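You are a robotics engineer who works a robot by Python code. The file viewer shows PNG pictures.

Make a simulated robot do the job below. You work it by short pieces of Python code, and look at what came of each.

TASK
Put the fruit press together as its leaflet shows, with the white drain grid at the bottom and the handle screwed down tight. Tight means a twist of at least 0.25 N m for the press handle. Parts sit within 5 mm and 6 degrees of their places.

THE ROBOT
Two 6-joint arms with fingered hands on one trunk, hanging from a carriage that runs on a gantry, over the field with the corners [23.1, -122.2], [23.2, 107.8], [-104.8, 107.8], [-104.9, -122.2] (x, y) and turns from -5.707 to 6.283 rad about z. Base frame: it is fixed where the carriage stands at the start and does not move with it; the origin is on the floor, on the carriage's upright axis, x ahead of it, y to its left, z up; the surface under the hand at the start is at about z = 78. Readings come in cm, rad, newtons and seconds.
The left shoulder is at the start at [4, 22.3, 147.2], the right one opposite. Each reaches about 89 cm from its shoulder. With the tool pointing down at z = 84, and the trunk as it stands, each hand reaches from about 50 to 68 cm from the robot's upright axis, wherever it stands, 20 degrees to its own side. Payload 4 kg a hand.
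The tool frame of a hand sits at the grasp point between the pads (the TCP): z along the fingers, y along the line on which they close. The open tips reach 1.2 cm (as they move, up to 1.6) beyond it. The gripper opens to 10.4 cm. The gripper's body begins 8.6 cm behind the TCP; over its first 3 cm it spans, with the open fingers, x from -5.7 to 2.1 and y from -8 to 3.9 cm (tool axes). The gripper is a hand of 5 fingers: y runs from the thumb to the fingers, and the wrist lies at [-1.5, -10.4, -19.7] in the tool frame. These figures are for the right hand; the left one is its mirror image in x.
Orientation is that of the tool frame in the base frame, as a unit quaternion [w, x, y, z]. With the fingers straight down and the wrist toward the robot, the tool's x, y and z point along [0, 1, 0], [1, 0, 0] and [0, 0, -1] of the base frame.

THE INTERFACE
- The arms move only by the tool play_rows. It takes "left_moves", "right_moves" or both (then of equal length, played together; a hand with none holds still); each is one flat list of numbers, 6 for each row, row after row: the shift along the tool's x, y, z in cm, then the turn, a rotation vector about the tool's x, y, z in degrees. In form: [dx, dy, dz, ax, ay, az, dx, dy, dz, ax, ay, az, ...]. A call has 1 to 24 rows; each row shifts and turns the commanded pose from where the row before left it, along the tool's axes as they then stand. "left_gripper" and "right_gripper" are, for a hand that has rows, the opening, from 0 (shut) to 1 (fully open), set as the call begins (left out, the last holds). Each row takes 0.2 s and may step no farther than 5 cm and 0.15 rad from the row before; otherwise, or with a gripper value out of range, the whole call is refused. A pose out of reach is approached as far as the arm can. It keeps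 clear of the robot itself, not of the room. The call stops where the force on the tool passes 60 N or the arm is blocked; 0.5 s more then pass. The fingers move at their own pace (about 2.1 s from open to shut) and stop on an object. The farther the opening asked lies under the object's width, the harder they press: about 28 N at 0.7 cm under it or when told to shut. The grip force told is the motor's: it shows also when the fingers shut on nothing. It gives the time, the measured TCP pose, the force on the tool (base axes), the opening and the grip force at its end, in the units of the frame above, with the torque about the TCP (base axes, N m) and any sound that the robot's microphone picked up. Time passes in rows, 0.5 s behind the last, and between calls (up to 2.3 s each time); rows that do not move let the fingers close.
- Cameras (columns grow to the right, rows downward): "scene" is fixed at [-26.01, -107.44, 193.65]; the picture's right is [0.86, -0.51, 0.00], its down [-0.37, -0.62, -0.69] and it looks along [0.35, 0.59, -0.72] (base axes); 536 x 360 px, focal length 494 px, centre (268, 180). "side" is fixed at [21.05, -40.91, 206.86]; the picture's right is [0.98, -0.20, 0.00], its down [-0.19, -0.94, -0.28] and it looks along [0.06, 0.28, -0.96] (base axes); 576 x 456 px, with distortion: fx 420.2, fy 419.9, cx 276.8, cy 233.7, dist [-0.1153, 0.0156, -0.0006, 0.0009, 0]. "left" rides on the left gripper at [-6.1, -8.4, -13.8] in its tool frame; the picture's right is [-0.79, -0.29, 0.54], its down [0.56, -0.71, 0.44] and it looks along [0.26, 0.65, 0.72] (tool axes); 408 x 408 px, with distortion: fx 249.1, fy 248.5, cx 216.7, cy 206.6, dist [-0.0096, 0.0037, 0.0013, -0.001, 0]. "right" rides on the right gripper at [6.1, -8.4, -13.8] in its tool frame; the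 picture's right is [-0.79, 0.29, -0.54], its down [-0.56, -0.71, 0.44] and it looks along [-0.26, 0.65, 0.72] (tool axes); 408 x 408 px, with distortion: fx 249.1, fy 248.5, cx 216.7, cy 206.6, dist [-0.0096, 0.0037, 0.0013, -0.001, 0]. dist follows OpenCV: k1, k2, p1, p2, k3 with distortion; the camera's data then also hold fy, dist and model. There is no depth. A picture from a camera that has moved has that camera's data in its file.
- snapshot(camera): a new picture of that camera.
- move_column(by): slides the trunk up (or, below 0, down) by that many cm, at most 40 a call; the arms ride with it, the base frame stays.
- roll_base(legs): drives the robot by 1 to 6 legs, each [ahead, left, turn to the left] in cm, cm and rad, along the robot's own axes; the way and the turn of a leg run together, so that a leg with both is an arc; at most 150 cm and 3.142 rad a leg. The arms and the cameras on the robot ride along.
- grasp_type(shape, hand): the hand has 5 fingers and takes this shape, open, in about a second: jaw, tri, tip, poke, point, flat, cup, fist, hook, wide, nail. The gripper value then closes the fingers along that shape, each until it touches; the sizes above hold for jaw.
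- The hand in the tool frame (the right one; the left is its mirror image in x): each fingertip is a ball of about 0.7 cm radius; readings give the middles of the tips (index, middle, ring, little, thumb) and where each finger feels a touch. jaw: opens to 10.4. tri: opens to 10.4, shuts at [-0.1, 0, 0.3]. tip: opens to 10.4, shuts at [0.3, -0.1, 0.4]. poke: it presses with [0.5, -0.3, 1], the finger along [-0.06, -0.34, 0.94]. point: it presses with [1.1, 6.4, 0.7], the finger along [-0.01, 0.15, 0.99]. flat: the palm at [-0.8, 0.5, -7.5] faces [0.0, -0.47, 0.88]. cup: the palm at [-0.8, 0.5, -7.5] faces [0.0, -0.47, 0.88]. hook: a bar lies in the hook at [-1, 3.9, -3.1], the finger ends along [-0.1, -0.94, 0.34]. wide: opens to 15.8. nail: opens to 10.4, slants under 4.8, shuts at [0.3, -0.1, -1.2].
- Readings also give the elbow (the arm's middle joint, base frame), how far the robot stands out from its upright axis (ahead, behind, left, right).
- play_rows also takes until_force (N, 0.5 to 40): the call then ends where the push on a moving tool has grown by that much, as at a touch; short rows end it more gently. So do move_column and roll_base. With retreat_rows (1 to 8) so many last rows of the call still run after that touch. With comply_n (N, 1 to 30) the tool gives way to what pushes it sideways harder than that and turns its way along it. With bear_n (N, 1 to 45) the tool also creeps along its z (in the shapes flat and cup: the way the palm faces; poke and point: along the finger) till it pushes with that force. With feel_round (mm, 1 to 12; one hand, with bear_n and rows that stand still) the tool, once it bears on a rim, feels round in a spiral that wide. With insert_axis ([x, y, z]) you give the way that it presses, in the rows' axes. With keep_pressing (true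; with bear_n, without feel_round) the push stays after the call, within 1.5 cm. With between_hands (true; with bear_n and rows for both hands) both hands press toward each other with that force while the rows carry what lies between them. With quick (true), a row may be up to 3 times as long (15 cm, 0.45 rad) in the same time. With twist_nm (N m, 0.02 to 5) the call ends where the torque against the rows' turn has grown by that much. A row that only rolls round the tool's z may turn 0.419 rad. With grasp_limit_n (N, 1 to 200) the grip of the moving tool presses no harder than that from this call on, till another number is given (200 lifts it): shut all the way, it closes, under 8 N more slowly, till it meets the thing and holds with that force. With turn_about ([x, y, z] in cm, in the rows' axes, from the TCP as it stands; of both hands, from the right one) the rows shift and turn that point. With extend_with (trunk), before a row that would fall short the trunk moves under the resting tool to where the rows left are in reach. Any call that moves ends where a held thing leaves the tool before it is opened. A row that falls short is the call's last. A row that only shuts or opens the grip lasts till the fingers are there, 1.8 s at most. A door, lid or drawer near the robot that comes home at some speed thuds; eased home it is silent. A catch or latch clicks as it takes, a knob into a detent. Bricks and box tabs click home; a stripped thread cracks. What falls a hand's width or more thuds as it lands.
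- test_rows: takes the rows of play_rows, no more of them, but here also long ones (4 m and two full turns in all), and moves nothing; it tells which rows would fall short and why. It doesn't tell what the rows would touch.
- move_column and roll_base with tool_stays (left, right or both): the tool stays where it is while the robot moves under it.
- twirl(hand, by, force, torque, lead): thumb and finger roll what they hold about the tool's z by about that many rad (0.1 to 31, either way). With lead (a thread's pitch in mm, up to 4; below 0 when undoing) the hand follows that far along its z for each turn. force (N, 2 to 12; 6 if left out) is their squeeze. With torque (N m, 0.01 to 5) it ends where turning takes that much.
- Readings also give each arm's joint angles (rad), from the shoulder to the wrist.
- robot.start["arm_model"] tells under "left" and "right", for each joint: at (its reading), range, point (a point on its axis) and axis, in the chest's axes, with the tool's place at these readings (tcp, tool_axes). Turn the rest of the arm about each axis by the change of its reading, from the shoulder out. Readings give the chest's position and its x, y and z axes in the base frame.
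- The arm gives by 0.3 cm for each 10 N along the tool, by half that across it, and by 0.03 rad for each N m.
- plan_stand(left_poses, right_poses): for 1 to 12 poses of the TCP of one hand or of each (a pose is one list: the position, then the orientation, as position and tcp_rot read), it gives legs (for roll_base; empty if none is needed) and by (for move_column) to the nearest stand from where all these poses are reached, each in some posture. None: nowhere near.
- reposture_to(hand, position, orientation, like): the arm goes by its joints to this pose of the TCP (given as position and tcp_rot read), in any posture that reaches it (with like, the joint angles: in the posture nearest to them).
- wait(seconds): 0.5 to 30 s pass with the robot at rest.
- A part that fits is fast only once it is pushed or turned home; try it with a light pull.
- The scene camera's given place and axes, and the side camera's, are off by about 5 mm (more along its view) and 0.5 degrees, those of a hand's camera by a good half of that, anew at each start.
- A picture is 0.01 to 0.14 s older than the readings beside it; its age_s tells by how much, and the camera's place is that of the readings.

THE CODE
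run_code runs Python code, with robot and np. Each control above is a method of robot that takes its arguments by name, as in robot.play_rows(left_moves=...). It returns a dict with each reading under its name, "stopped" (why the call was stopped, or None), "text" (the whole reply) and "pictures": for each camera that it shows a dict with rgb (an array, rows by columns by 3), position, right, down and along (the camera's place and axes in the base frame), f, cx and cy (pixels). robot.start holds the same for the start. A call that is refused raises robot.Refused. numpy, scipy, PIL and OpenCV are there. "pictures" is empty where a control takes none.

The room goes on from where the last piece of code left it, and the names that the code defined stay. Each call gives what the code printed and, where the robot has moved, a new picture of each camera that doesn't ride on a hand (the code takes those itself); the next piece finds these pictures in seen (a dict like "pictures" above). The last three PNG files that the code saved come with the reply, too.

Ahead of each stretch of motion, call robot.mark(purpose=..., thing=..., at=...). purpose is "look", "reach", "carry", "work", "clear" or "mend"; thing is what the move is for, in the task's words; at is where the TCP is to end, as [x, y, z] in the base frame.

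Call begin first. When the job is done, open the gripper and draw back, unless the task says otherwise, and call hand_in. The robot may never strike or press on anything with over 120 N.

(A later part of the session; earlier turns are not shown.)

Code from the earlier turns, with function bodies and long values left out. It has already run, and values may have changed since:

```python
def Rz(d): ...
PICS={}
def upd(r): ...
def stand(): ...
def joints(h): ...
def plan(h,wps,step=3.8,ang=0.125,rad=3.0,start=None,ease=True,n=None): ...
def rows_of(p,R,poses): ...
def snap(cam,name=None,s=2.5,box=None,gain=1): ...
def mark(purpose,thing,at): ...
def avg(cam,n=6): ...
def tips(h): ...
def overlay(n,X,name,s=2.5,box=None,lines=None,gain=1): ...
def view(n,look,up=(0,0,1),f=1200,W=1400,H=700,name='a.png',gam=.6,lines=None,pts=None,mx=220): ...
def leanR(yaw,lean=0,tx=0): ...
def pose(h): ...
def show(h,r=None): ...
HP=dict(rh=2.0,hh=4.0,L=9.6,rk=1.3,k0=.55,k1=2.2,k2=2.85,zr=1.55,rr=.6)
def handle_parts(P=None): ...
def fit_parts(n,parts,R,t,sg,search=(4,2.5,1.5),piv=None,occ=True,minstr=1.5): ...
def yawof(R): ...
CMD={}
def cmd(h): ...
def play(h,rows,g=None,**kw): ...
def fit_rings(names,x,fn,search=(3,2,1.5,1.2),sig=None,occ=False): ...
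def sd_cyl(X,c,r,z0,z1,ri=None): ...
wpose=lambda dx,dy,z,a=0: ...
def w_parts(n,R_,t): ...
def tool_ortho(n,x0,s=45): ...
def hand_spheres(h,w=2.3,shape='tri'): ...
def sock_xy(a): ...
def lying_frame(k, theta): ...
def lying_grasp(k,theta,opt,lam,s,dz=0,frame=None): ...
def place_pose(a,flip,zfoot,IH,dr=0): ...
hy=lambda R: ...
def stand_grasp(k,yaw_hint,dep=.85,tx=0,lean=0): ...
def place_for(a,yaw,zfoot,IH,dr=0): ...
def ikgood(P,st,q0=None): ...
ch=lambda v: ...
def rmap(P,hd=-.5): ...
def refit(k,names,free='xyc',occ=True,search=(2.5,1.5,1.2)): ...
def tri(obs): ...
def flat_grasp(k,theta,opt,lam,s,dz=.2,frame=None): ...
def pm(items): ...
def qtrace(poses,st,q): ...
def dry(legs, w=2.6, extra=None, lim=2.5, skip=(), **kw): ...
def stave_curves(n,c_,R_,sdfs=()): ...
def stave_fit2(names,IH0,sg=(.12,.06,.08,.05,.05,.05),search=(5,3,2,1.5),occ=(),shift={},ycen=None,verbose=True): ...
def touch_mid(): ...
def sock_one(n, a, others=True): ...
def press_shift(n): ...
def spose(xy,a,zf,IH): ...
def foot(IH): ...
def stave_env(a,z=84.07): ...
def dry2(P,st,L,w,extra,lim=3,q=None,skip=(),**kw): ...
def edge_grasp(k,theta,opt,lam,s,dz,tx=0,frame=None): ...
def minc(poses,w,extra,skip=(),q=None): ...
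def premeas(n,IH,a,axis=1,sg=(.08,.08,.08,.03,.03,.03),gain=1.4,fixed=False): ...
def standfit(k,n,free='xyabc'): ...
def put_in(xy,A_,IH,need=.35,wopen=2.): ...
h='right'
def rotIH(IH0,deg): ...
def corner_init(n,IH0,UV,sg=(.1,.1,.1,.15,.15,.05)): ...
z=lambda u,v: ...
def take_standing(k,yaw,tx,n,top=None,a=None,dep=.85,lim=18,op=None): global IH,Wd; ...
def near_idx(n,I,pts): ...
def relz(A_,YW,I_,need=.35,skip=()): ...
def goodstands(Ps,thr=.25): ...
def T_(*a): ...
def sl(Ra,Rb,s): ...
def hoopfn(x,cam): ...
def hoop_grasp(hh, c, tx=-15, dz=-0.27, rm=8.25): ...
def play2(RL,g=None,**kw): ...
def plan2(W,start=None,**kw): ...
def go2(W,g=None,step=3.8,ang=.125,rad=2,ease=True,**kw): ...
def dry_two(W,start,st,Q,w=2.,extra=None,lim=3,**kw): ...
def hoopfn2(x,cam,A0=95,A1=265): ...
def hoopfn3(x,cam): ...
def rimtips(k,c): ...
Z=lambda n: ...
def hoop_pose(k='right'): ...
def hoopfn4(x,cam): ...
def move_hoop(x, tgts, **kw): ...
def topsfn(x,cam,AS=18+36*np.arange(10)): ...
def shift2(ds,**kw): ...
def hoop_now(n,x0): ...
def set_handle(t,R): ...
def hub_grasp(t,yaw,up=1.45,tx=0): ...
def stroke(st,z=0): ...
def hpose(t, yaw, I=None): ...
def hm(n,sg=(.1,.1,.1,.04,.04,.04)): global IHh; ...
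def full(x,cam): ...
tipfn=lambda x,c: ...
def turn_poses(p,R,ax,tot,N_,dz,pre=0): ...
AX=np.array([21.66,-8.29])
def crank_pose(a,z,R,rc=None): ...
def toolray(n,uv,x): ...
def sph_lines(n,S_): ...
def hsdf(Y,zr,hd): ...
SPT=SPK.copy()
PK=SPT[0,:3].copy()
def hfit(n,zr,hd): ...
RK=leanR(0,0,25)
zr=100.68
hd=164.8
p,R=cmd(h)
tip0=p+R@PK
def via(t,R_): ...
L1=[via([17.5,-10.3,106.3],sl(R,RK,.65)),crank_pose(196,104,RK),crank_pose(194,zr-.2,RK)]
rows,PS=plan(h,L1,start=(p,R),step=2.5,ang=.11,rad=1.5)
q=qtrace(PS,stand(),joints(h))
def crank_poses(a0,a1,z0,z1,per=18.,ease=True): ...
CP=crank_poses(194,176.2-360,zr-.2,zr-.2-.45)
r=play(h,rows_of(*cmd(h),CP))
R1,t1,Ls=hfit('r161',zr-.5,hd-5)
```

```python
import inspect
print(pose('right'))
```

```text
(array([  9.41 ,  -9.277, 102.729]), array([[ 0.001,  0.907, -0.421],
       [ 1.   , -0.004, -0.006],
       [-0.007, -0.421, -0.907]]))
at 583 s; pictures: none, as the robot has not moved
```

```python
PICS['SC162']=avg('scene',6);PICS['SD162']=avg('side',6)
R1,t1,Ls=fit_parts('SC162',handle_parts(),Rz(167),np.r_[AX,100.2],(.02,.02,.4,.005,.005,.03),search=(2.5,1.5,1.2),occ=False)
print(t1,yawof(R1))
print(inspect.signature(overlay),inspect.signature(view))
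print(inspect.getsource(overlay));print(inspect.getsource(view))
```

```text
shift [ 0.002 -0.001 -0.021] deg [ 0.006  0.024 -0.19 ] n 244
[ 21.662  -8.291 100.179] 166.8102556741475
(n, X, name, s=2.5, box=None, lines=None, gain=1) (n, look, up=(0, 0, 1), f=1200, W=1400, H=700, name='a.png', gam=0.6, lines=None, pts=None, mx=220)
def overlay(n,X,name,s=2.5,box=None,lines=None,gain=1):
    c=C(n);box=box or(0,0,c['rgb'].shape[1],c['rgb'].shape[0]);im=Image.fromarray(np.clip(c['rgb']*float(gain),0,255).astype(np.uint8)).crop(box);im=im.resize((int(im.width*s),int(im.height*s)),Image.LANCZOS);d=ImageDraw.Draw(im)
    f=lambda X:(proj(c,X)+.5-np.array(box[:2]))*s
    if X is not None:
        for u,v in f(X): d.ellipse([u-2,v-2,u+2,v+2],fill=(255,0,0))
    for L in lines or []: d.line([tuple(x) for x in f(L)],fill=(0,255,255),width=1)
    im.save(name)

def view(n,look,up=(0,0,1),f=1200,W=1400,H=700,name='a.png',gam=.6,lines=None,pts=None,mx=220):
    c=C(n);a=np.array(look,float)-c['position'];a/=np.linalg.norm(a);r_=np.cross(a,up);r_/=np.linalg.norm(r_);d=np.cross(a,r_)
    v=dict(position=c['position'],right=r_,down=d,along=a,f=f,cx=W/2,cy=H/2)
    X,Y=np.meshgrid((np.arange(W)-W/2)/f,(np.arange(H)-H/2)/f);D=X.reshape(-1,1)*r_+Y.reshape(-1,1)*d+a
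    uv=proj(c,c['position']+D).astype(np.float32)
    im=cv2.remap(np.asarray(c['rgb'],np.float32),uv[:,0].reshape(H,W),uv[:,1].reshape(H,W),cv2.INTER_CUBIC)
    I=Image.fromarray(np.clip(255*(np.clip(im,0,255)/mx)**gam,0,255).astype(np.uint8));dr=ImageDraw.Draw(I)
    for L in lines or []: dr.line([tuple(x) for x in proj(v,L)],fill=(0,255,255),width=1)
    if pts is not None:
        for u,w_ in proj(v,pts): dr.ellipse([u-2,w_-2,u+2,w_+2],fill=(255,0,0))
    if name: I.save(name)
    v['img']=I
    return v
at 583 s; pictures: none, as the robot has not moved
```

```python
view('SC162',np.r_[AX,99],f=4000,W=1200,H=700,name='a.png',lines=Ls)
view('SD162',np.r_[AX,99],f=4000,W=1200,H=700,name='b.png',up=(0,1,0))
print(cmd('right'), cmd('right')[0]+cmd('right')[1]@PK)
```

```text
(array([  9.454,  -9.15 , 102.658]), array([[ 0.   ,  0.907, -0.422],
       [ 1.   , -0.001, -0.002],
       [-0.002, -0.422, -0.907]])) [ 15.253  -7.937 100.065]
at 583 s; pictures: a.png, b.png
```

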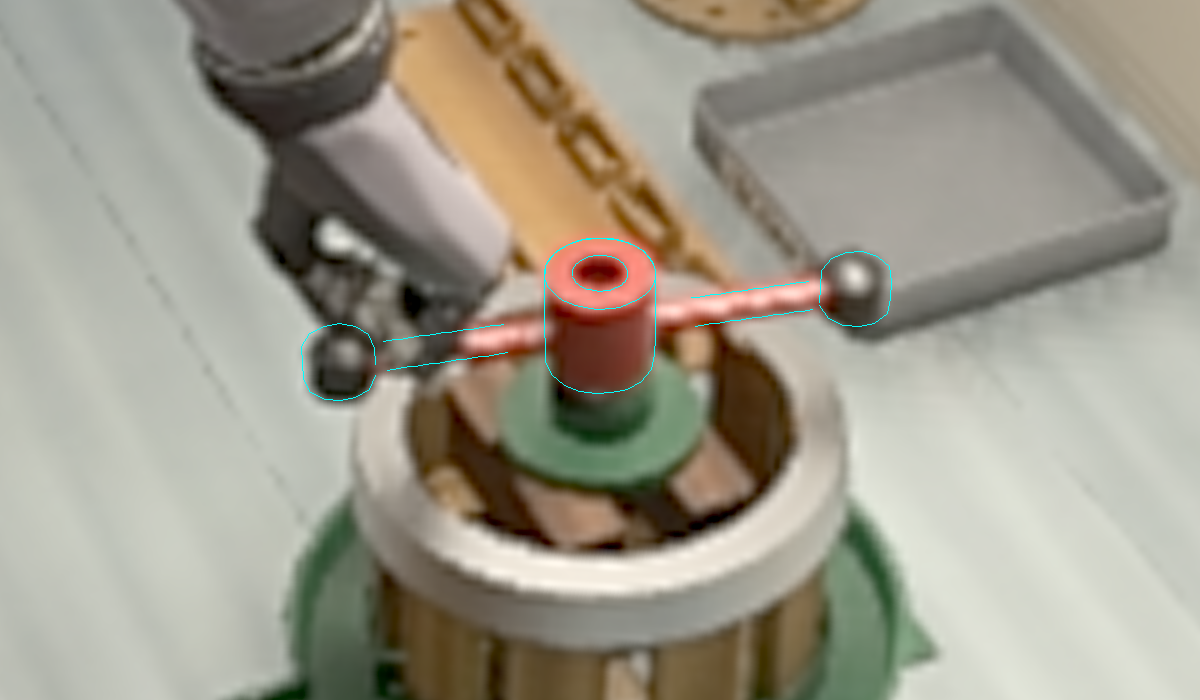

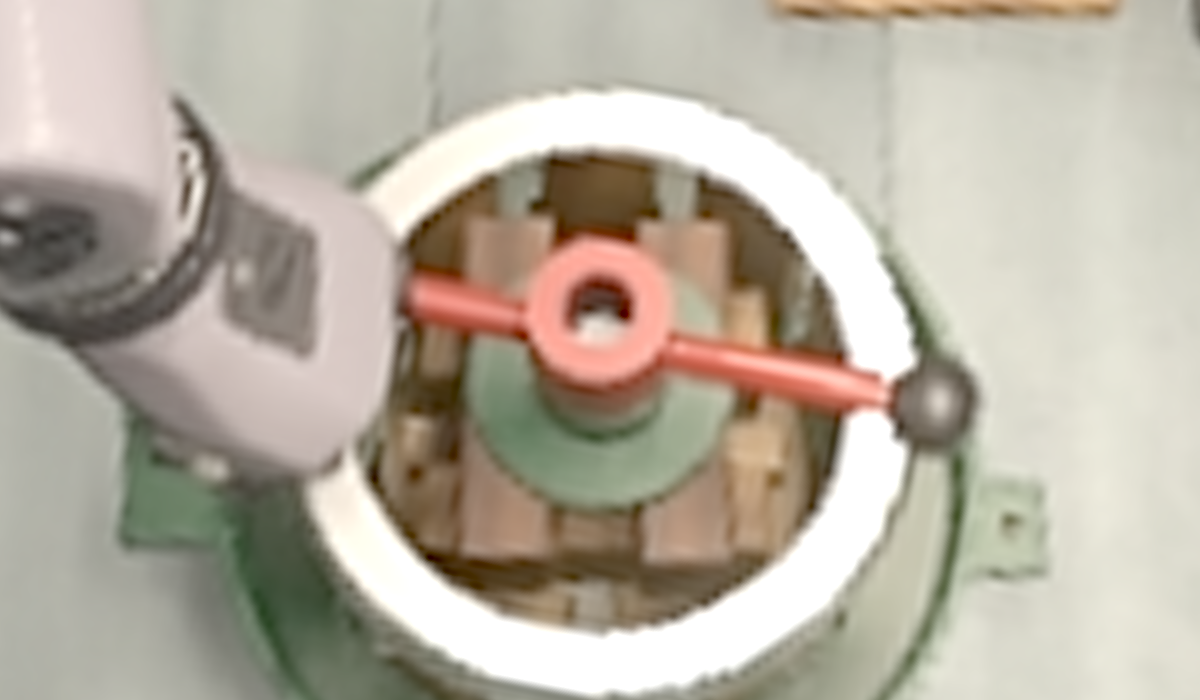

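```python
h='right'
CP=crank_poses(176.2,176.2-360,100.03,99.53,per=18,ease=True)
mark('work','press handle',CP[-1][0])
r=play(h,rows_of(*cmd(h),CP))
print(r['text'][:900])
PICS['SC163']=avg('scene',6)
R1,t1,Ls=fit_parts('SC163',handle_parts(),Rz(166.8),np.r_[AX,99.68],(.02,.02,.4,.005,.005,.03),search=(2.5,1.5,1.2),occ=False)
print(t1,yawof(R1))
view('SC163',np.r_[AX,99],f=4000,W=1200,H=700,name='a.png',lines=Ls)
```

```text
right t 587.9 p [  9.243  -9.154 102.155] z [-0.421  0.003 -0.907] yaw -0.0 F [-0.1, -0.9, -0.3] T [0.02, 0.0, 0.0] w 0.01 g 0.0 stop 
   meas-cmd [-0.23 -0.07  0.03] [ 0.14 -0.1  -0.07]
time_s: 587.9
left_position: [23.21, 60.99, 114.07]
left_tcp_rot: [0.031, 0.868, 0.496, 0.016]
left_contact_force: [0.8, 0.8, -0.2]
left_torque: [0.03, 0.02, 0.03]
left_width: 2.71
left_gripper_force: 0.0
left_shape: tri
left_fingertips: [[-0.74, 2.12, 0.31], [0.96, 2.12, 0.34], [2.63, -0.7, -5.45], [4.22, -0.91, -6.25], [0.0, -2.15, 0.31]]
left_joint angles: [-0.115, 0.745, 0.0, 2.094, 0.892, -1.134, -0.171]
left_elbow: [-17.67, 71.82, 127.64]
right_position: [9.33, -9.12, 102.19]
right_tcp_rot: [-0.154, 0.691, 0.69, -0.151]
right_contact_force: [-0.1, -0.9, -0.3]
right_torque: [0.02, 0.0, 0.0]
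right_width: 0.01
right_gripper_force: 0.0
right_shape: point
right_fingertips: [[1.07, 6.35, -0.01], [-1.05, -0.75, -5.71], [-2.63, -0.9, -6.29], [-4.19, -1.08, -6.69], [1.7, 3.08, -2.77]]
right_joint angles: [-0.236, 0.342, 0.0, 2.033, 0.312, -1.56, 0.138]
right_elbow: [-23.5, -7.94, 121.09]
ri
shift [ 0.002 -0.001  0.029] deg [ 0.003  0.038 -0.919] n 252
[21.662 -8.291 99.709] 165.88102191162113
at 588 s; pictures: scene, side, a.png
```

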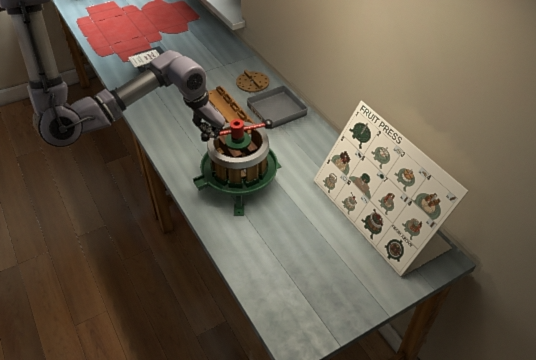

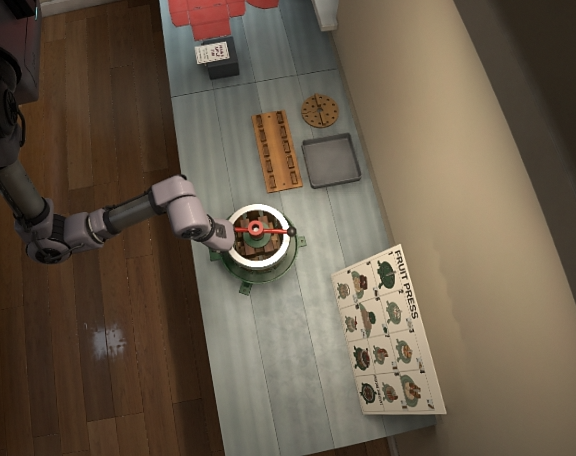

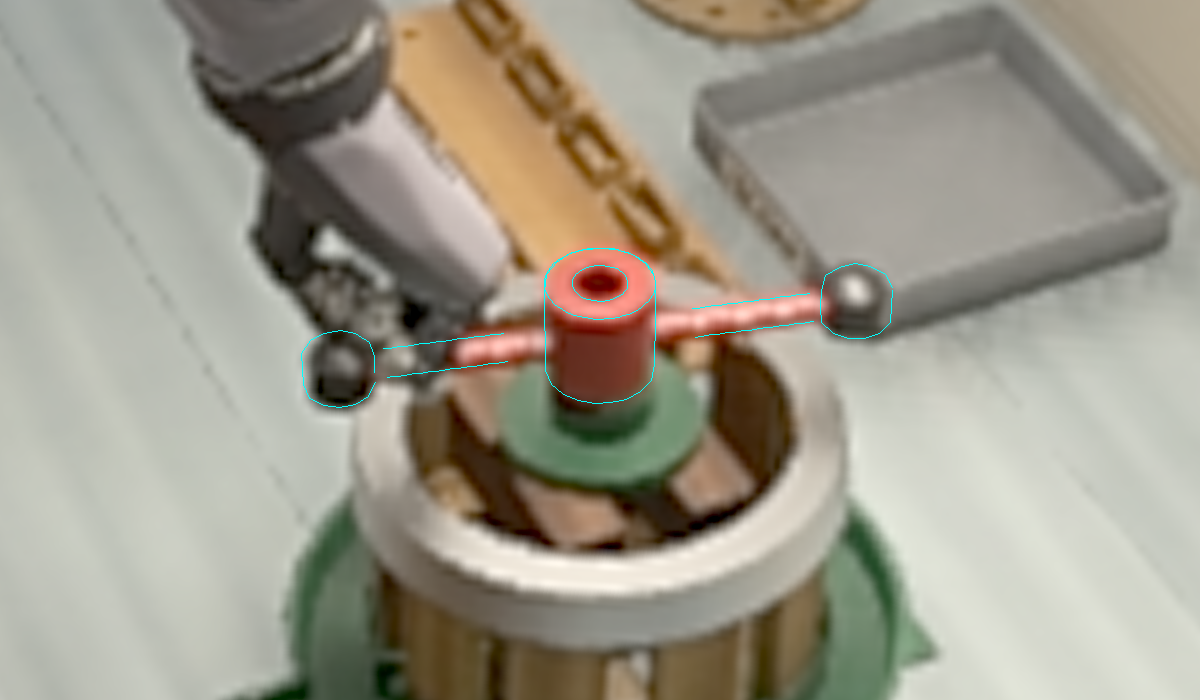

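```python
snap('right','r163')
R1,t1,Ls=hfit('r163',99.8,166)
view('r163',np.r_[AX,98.5],f=1600,W=1200,H=800,name='a.png',lines=Ls,gam=.5)
view('r163',np.r_[AX,98.5],f=1600,W=1200,H=800,name='b.png',gam=.5)
```

```text
shift [ 0.06  -0.093 -0.167] deg [-0.048  0.366  0.459] n 368
[21.64 -8.44 95.6 ] n 167 med 0.13
rod z 99.63  (hoop 95.60) heading 166.5 [0.006 0.001 1.   ] [21.72  -8.383]
at 588 s; pictures: r163.png, a.png, b.png
```

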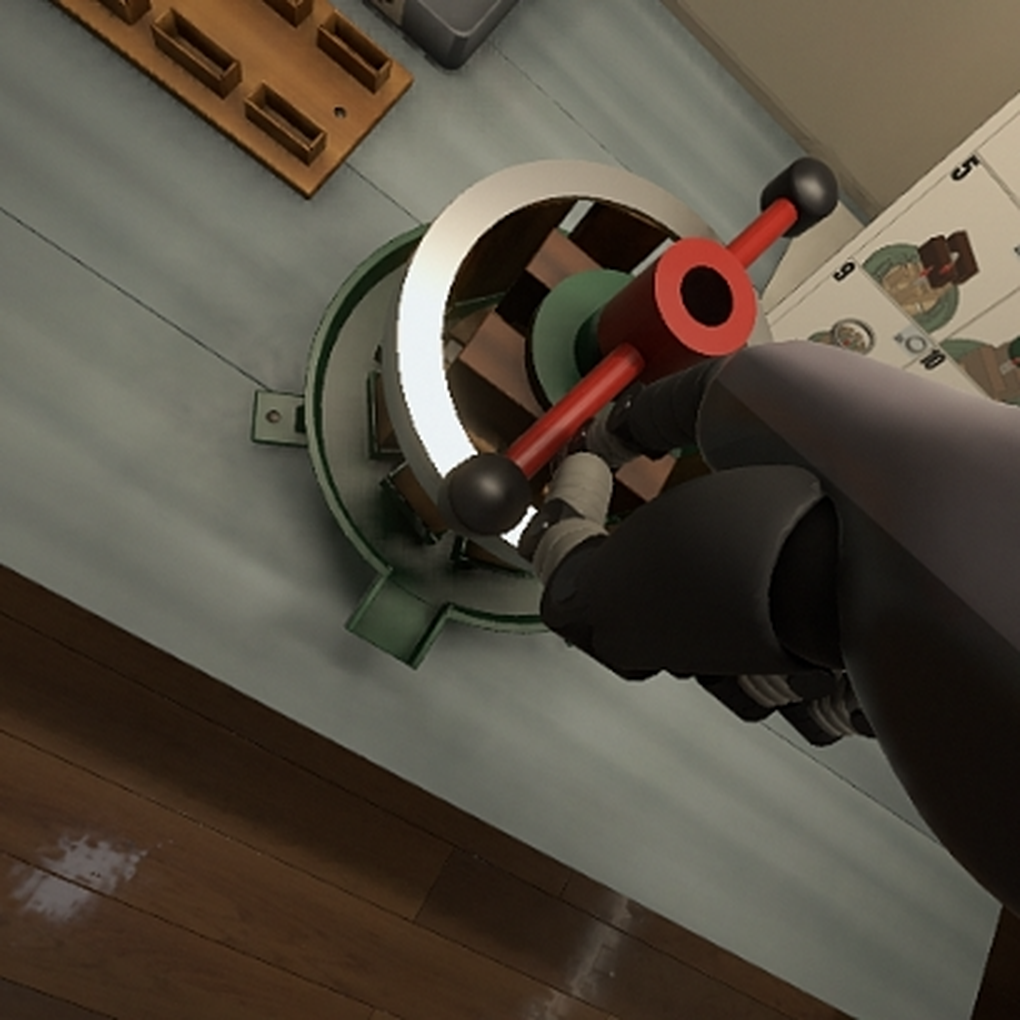

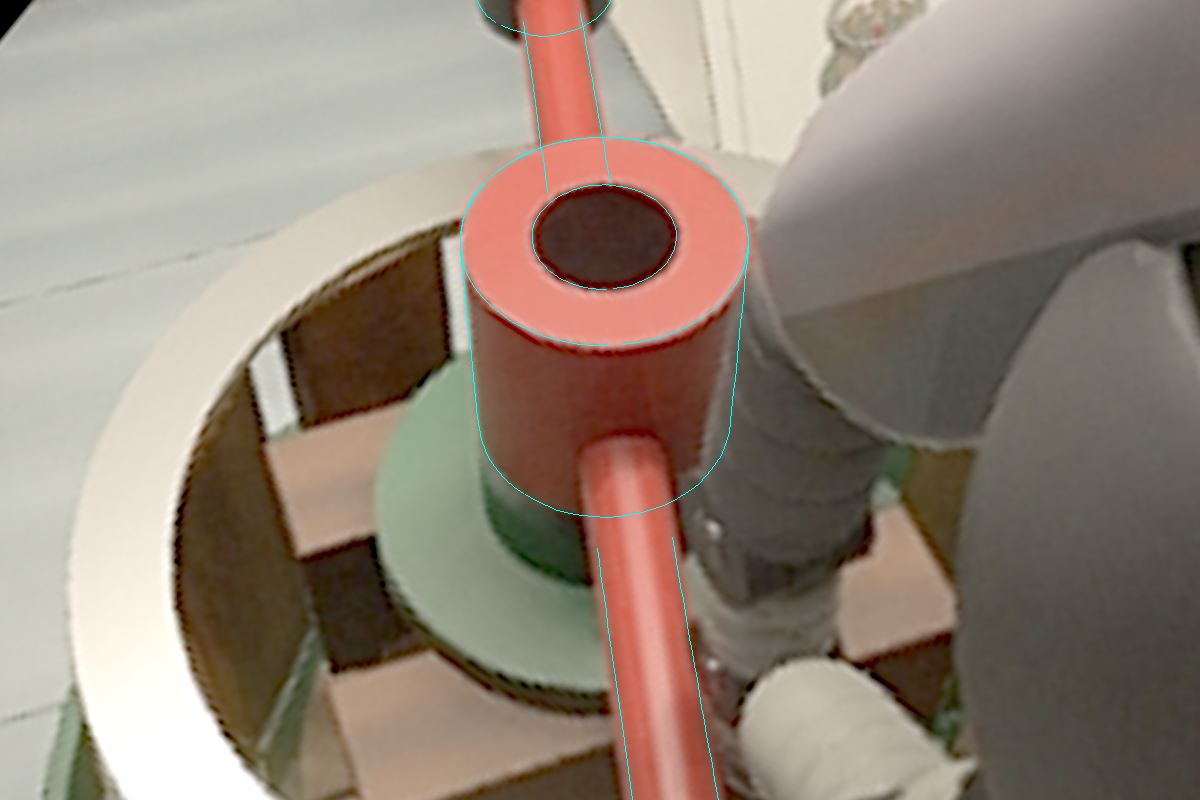

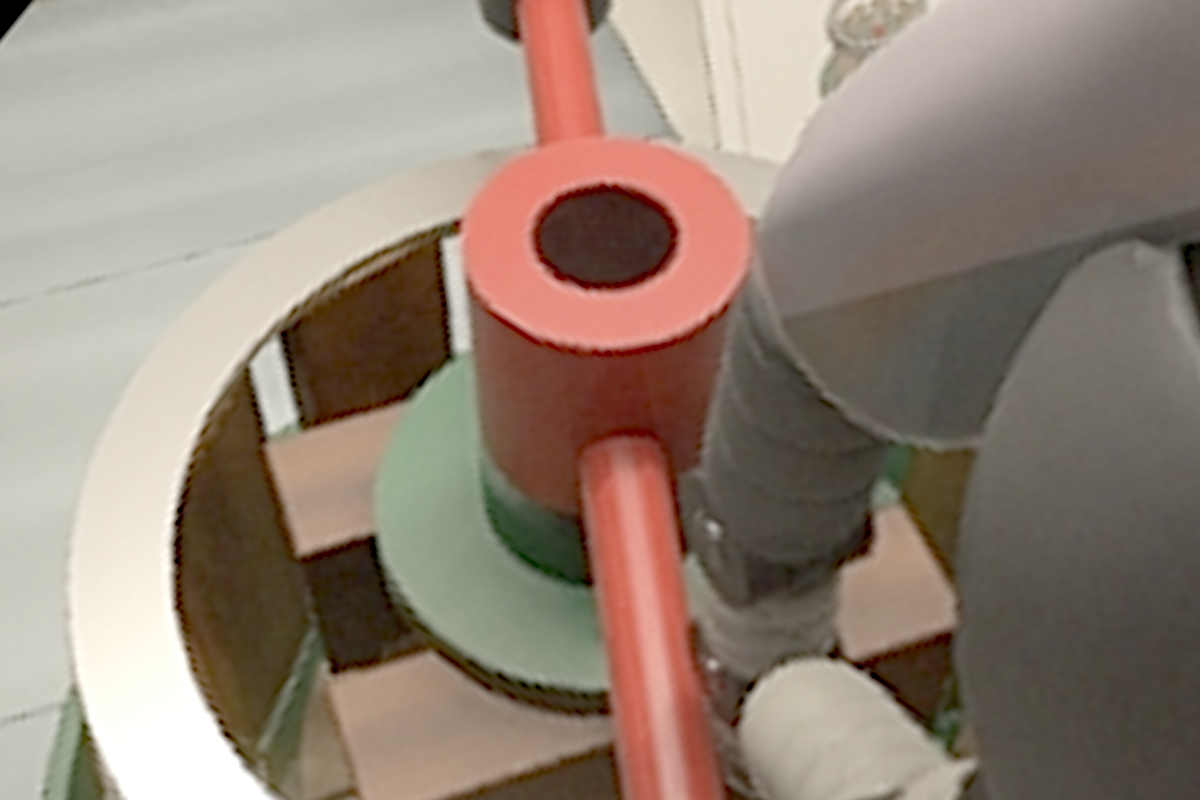

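```python
print(HP)
th=np.radians(np.arange(90,200,3))
def ring(r,z,c=t1[:2]): return np.c_[c[0]+r*np.cos(th),c[1]+r*np.sin(th),np.full(len(th),z)]
zb=t1[2]-1.55
rb=HP.get('rh',1.7)
view('r163',np.r_[AX+[-1,1],97.5],f=4000,W=1200,H=800,name='a.png',gam=.45,mx=120)
view('r163',np.r_[AX+[-1,1],97.5],f=4000,W=1200,H=800,name='b.png',gam=.45,mx=120,lines=[ring(rb,zb-d) for d in (0,.5,1,1.5,2)])
```

```text
{'rh': 2.0, 'hh': 4.0, 'L': 9.6, 'rk': 1.3, 'k0': 0.55, 'k1': 2.2, 'k2': 2.85, 'zr': 1.55, 'rr': 0.52, 'rb': 1.0}
at 588 s; pictures: a.png, b.png
```

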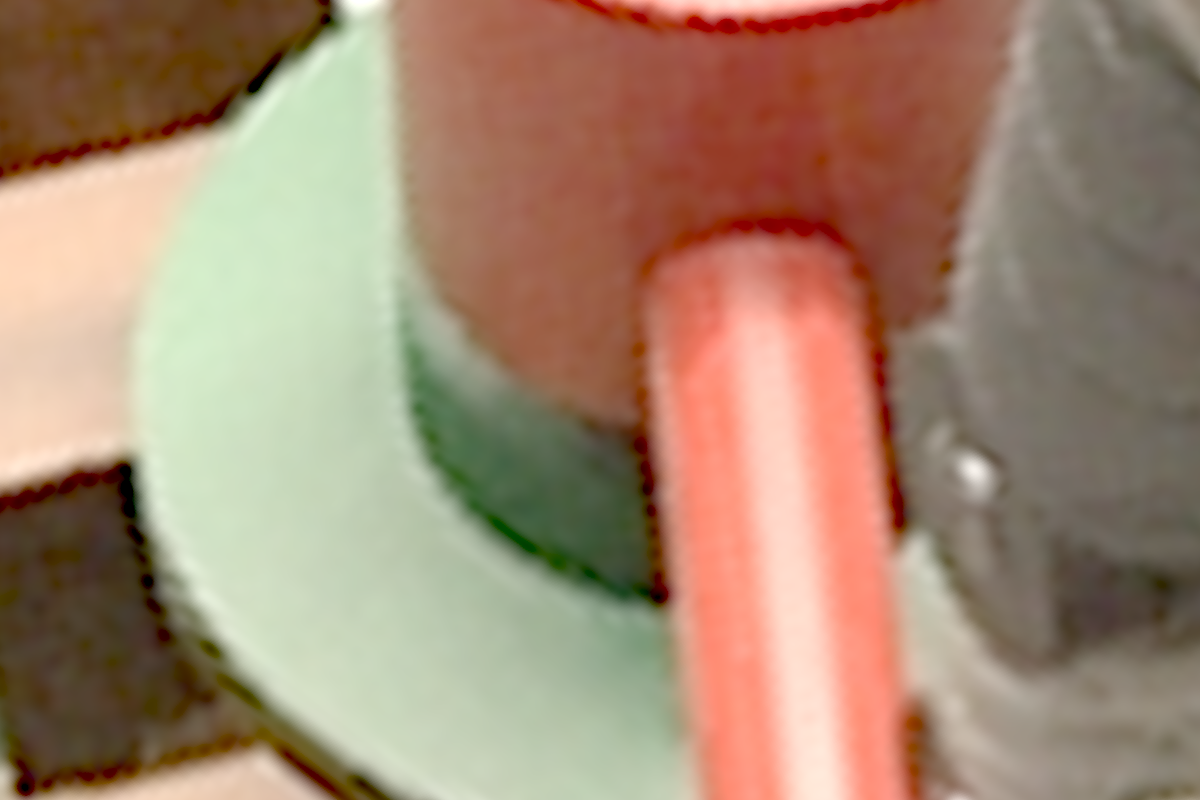

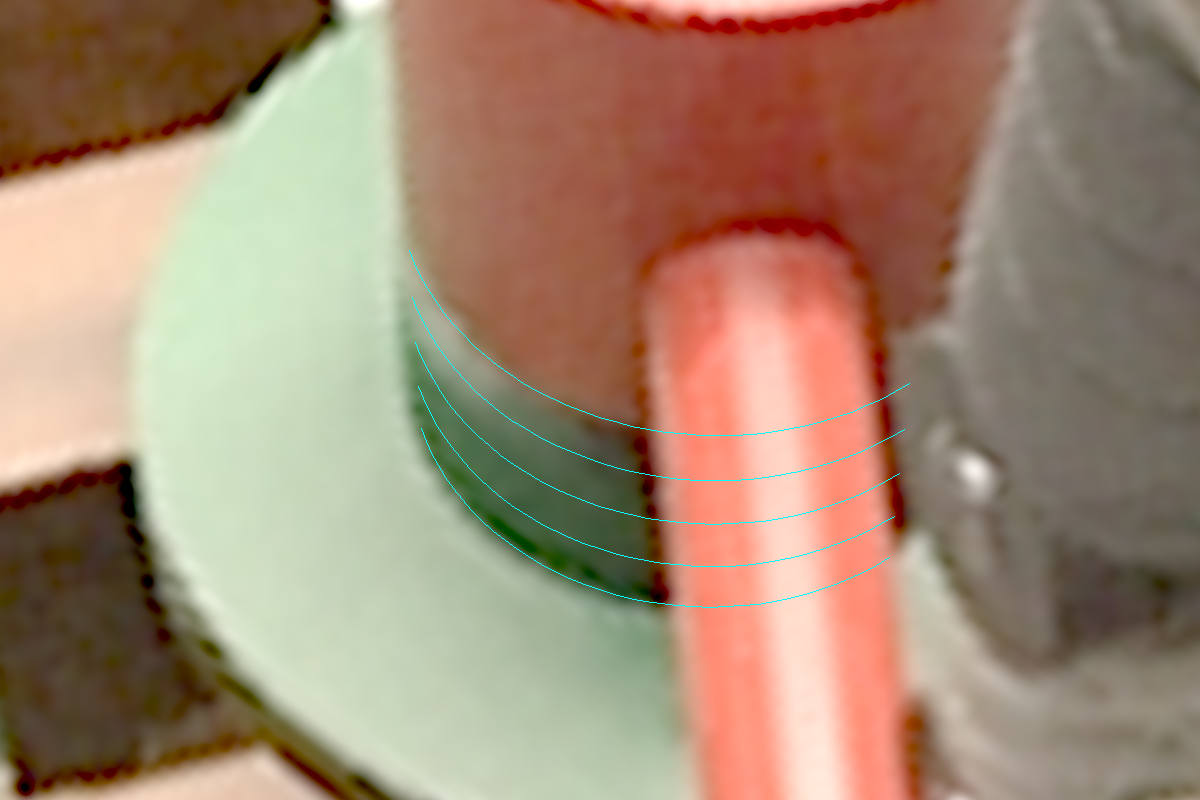

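```python
CP=crank_poses(176.2,176.2-360,99.53,99.0,per=18,ease=True)
mark('work','press handle',CP[-1][0])
r=play(h,rows_of(*cmd(h),CP))
PICS['SC164']=avg('scene',6)
R1,t1,Ls=fit_parts('SC164',handle_parts(),Rz(166),np.r_[AX,99.2],(.02,.02,.4,.005,.005,.03),search=(2.5,1.5,1.2),occ=False)
print(t1,yawof(R1))
snap('right','r164')
R1,t1,Ls=hfit('r164',99.15,166)
zb=t1[2]-1.55
view('r164',np.r_[AX+[-1,1],97.5],f=4000,W=1200,H=800,name='a.png',gam=.45,mx=120)
view('r164',np.r_[AX+[-1,1],97.5],f=4000,W=1200,H=800,name='b.png',gam=.45,mx=120,lines=[ring(2,zb-d,t1[:2]) for d in (0,.5,1,1.5,2)])
```

```text
right t 592.8 p [  9.387  -9.083 101.512] z [-0.422  0.003 -0.907] yaw -0.0 F [-0.1, -0.1, 0.1] T [0.01, 0.04, 0.01] w 0.01 g 0.0 stop 
   meas-cmd [-0.09  0.   -0.08] [ 0.14 -0.05 -0.09]
shift [0.001 0.    0.011] deg [ 0.02  -0.005 -0.691] n 248
[21.661 -8.29  99.211] 165.3085109248169
shift [ 0.049  0.018 -0.056] deg [0.054 0.36  0.458] n 372
[21.67 -8.34 95.52] n 166 med 0.13
rod z 99.09  (hoop 95.52) heading 166.5 [ 0.006 -0.001  1.   ] [21.709 -8.272]
at 593 s; pictures: scene, side, r164.png, a.png, b.png
```

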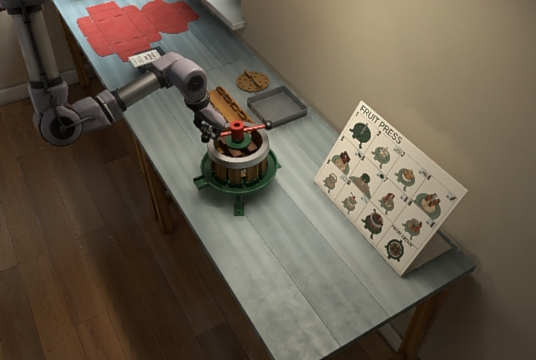

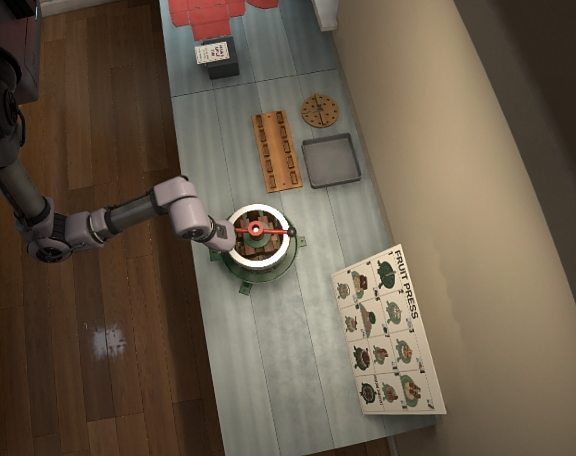

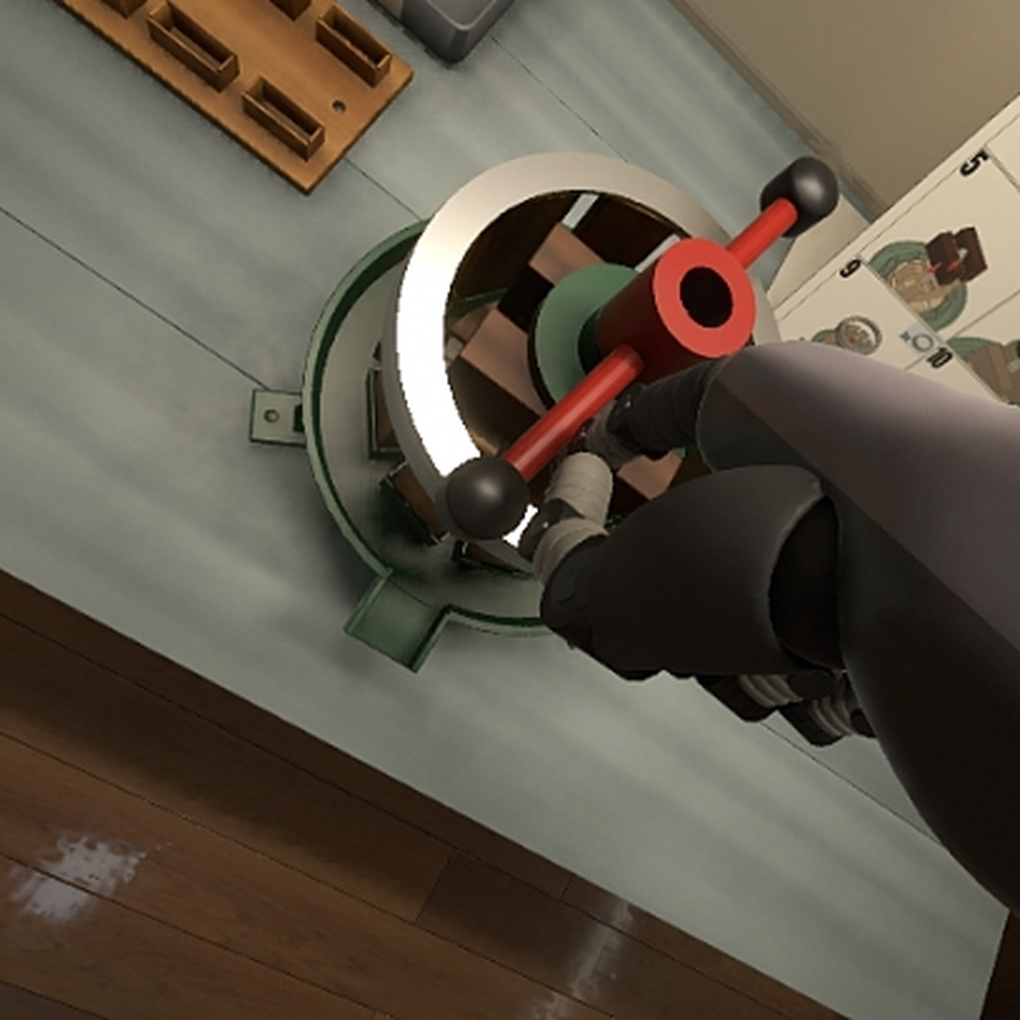

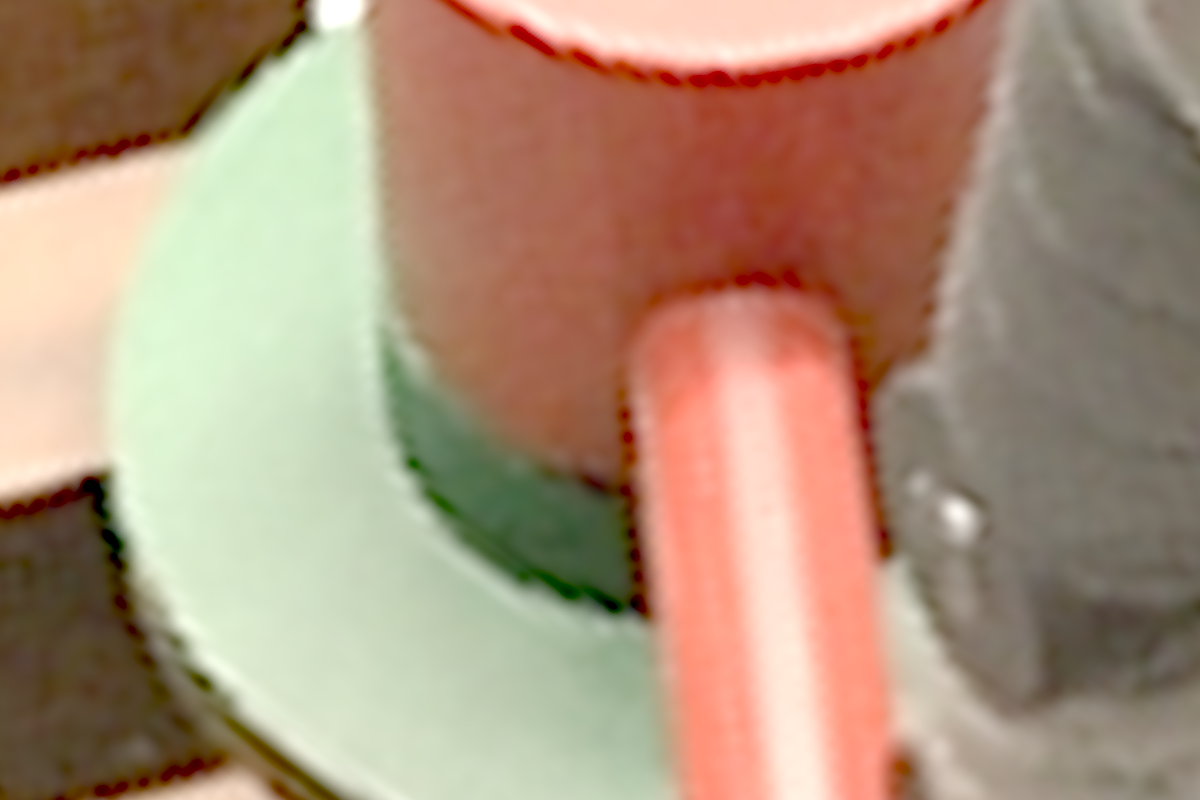

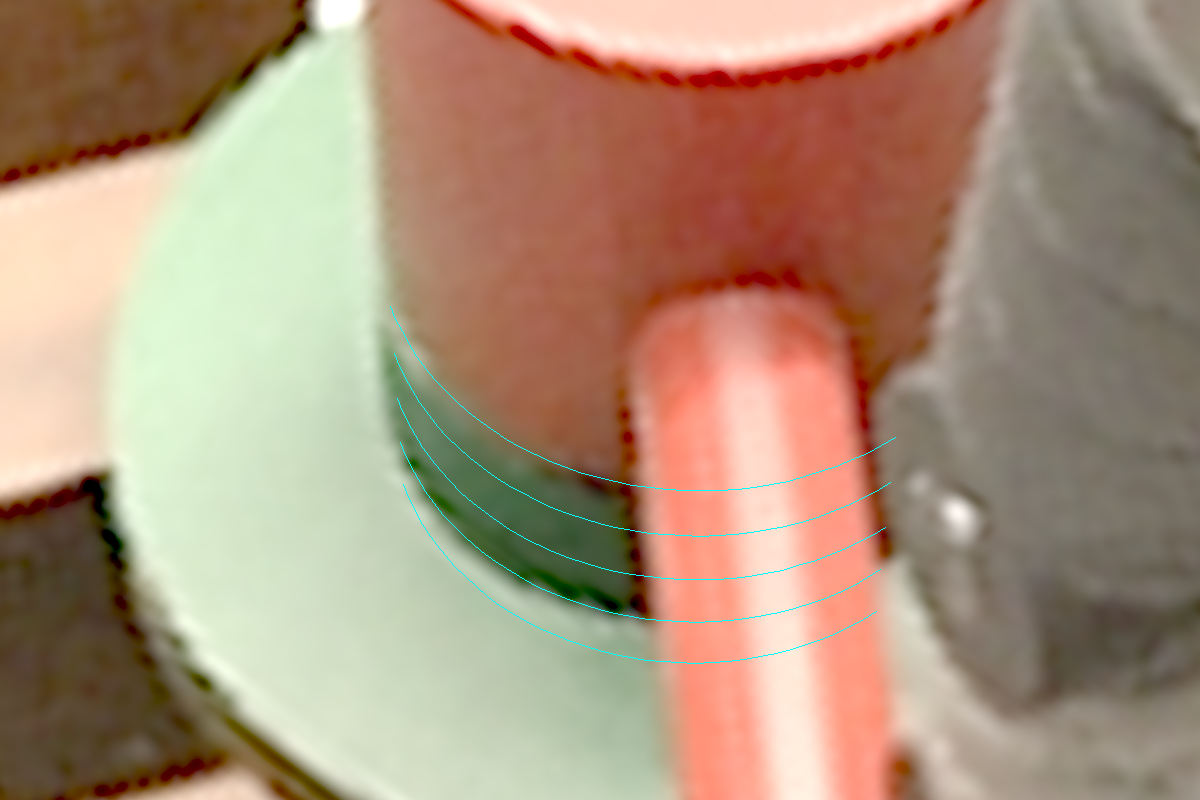

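```python
def crank_feel(a0,a1,z0,z1,n,uf):
    P=[crank_pose(a0+(a1-a0)*s,z0+(z1-z0)*s,RK) for s in np.arange(1,n+1)/n]
    mark('work','press handle',P[-1][0])
    r=play(h,rows_of(*cmd(h),P),until_force=uf)
    return r
def tipinfo(r):
    p,R=pose(h);tp=p+R@np.array(r['right_fingertips'][0]);d=tp[:2]-AX;a=np.degrees(np.arctan2(d[1],d[0]));F=np.array(r['right_contact_force'])
    tq=(d[0]*F[1]-d[1]*F[0])/100
    print('tip',np.round(tp,2),'a %.1f r %.2f'%(a,np.hypot(*d)),'F',F,'torque on hand about axis %.3f'%tq,'tiptool',r['right_fingertips'][0],'stopped',r['stopped']);return a
r=crank_feel(176.2,36.2,99.0,98.8,20,2.5)
tipinfo(r);print(r['text'][-700:])
snap('right','r165')
```

```text
right t 599.5 p [ 20.915  -5.761 101.363] z [-0.423  0.004 -0.906] yaw 0.0 F [0.2, 0.2, -0.3] T [0.01, 0.04, 0.01] w 9.6 g 0.1 stop 
    right_touch: [[0.51, 6.43, -0.13], -, -, -, -]
   meas-cmd [-0.11 -0.03 -0.03] [ 0.22  0.   -0.06]
tip [26.52 -4.62 98.72] a 37.1 r 6.09 F [ 0.2  0.2 -0.3] torque on hand about axis 0.002 tiptool [1.14, 6.2, 0.03] stopped None
0.2, 0.2, -0.3]
right_torque: [0.01, 0.04, 0.01]
right_width: 9.6
right_gripper_force: 0.1
right_shape: point
right_fingertips: [[1.14, 6.2, 0.03], [-1.05, -0.75, -5.71], [-2.63, -0.9, -6.29], [-4.19, -1.08, -6.69], [1.7, 3.08, -2.77]]
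right_touch: [[0.51, 6.43, -0.13], -, -, -, -]
right_joint angles: [0.138, 0.124, 0.0, 1.658, 0.131, -1.583, -0.002]
right_elbow: [-11.11, -0.72, 119.75]
right joints allow a turn about the tool's z of: [1.92, -1.571]
trunk travel left (down, up): [-78.5, 1.5]
robot x, y, heading: [-22.27, 25.7, -0.014]
stands out: [51.2, 9.4, 53.5, 37.4]
chest position: [-22.39, 26.29, 153.15]
chest axes: [[0.9999, -0.0129, 0.0], [0.0129, 0.9999, 0.0001], [0.0, -0.0001, 1.0]]
at 599 s; pictures: scene, side, r165.png
```

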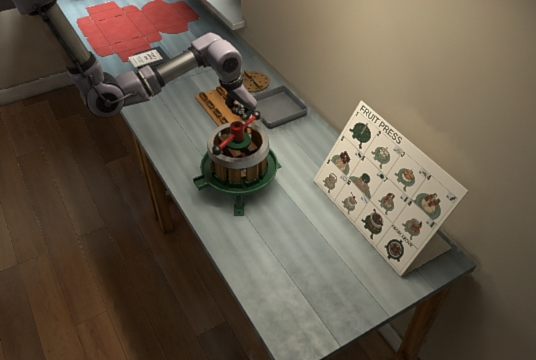

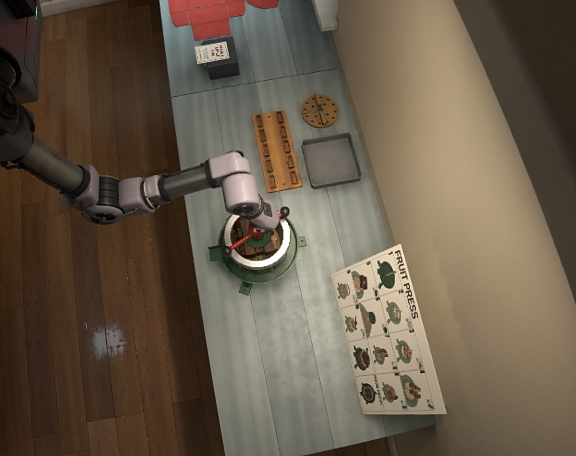

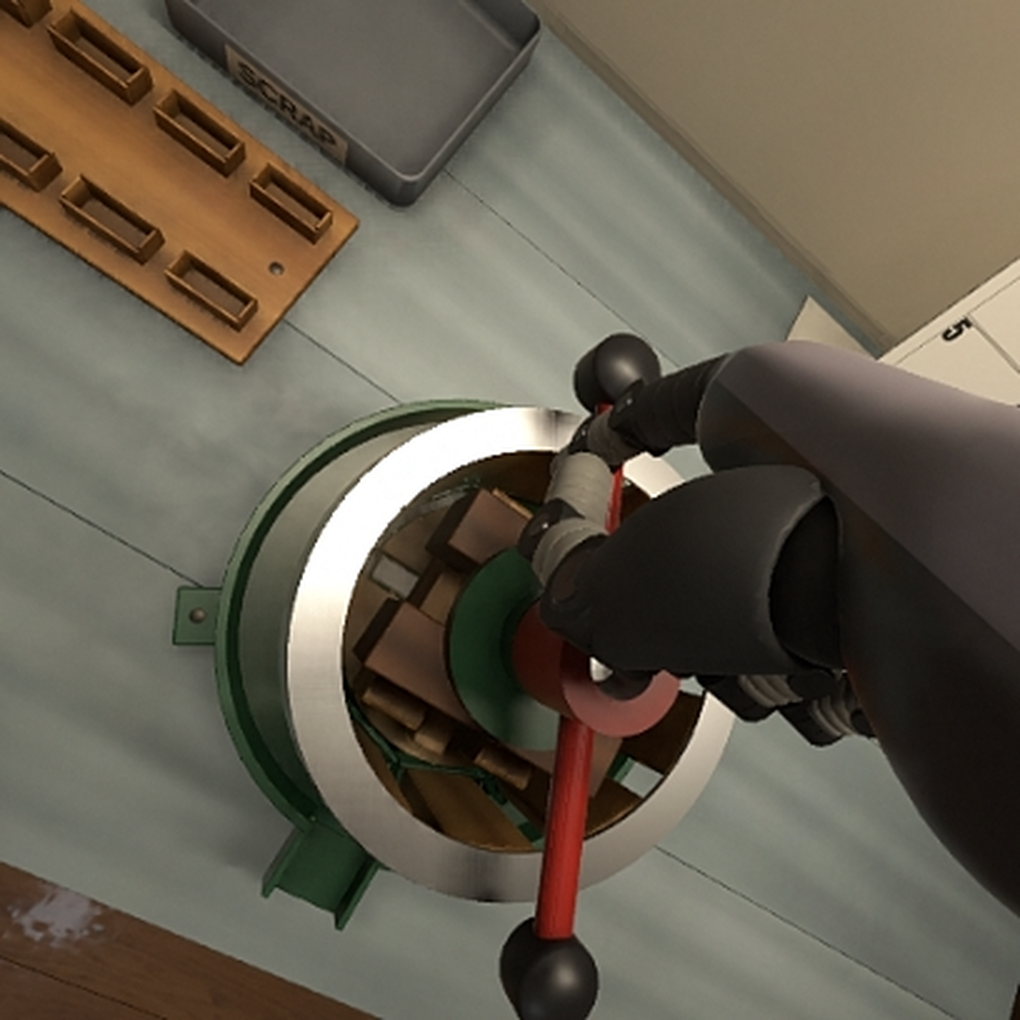

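```python
a=36.2;z=98.8
for k in range(3):
    r=crank_feel(a,a-66,z,z-.09,24,2.5)
    tipinfo(r);a-=66;z-=.09
    if r['stopped'] or np.hypot(*r['right_contact_force'][:2])>1.5: break
print(a,z);print(r['text'][:120]);print([l for l in r['text'].split('\n') if 'sound' in l or 'touch' in l or 'stop' in l])
snap('right','r166')
```

```text
right t 604.8 p [ 21.61  -12.62  101.298] z [-0.421 -0.002 -0.907] yaw 0.3 F [0.9, 0.8, 0.2] T [0.03, -0.02, 0.06] w 0.01 g 0.0 stop 
    right_touch: [[0.63, 5.9, 0.28], -, -, -, -]
   meas-cmd [ 0.19  0.07 -0.  ] [ 0.01 -0.11  0.25]
tip [ 27.28 -11.54  98.63] a -30.1 r 6.49 F [0.9 0.8 0.2] torque on hand about axis 0.074 tiptool [1.05, 6.27, 0.03] stopped None
right t 606.3 p [ 20.862 -13.365 101.353] z [-0.422 -0.002 -0.906] yaw 0.3 F [1.3, 0.7, 0.0] T [0.04, -0.04, 0.06] w 0.01 g 0.0 stop stopped in row 5 (right hand): the force on the tool changed by as muc
    right_touch: [[0.74, 5.91, 0.31], -, -, -, -]
tip [ 26.53 -12.29  98.68] a -39.4 r 6.30 F [1.3 0.7 0. ] torque on hand about axis 0.086 tiptool [1.05, 6.27, 0.03] stopped stopped in row 5 (right hand): the force on the tool changed by as much as was asked; the commanded pose now lies on the row's line, as far along as the tool got
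-95.8 98.61999999999999
time_s: 606.3
left_position: [23.18, 60.94, 114.14]
left_tcp_rot: [0.031, 0.868, 0.496, 0.016]
left_contact_force: [0.8,
['right_touch: [[0.74, 5.91, 0.31], -, -, -, -]', "stopped in row 5 (right hand): the force on the tool changed by as much as was asked; the commanded pose now lies on the row's line, as far along as the tool got"]
at 606 s; pictures: scene, side, r166.png
```

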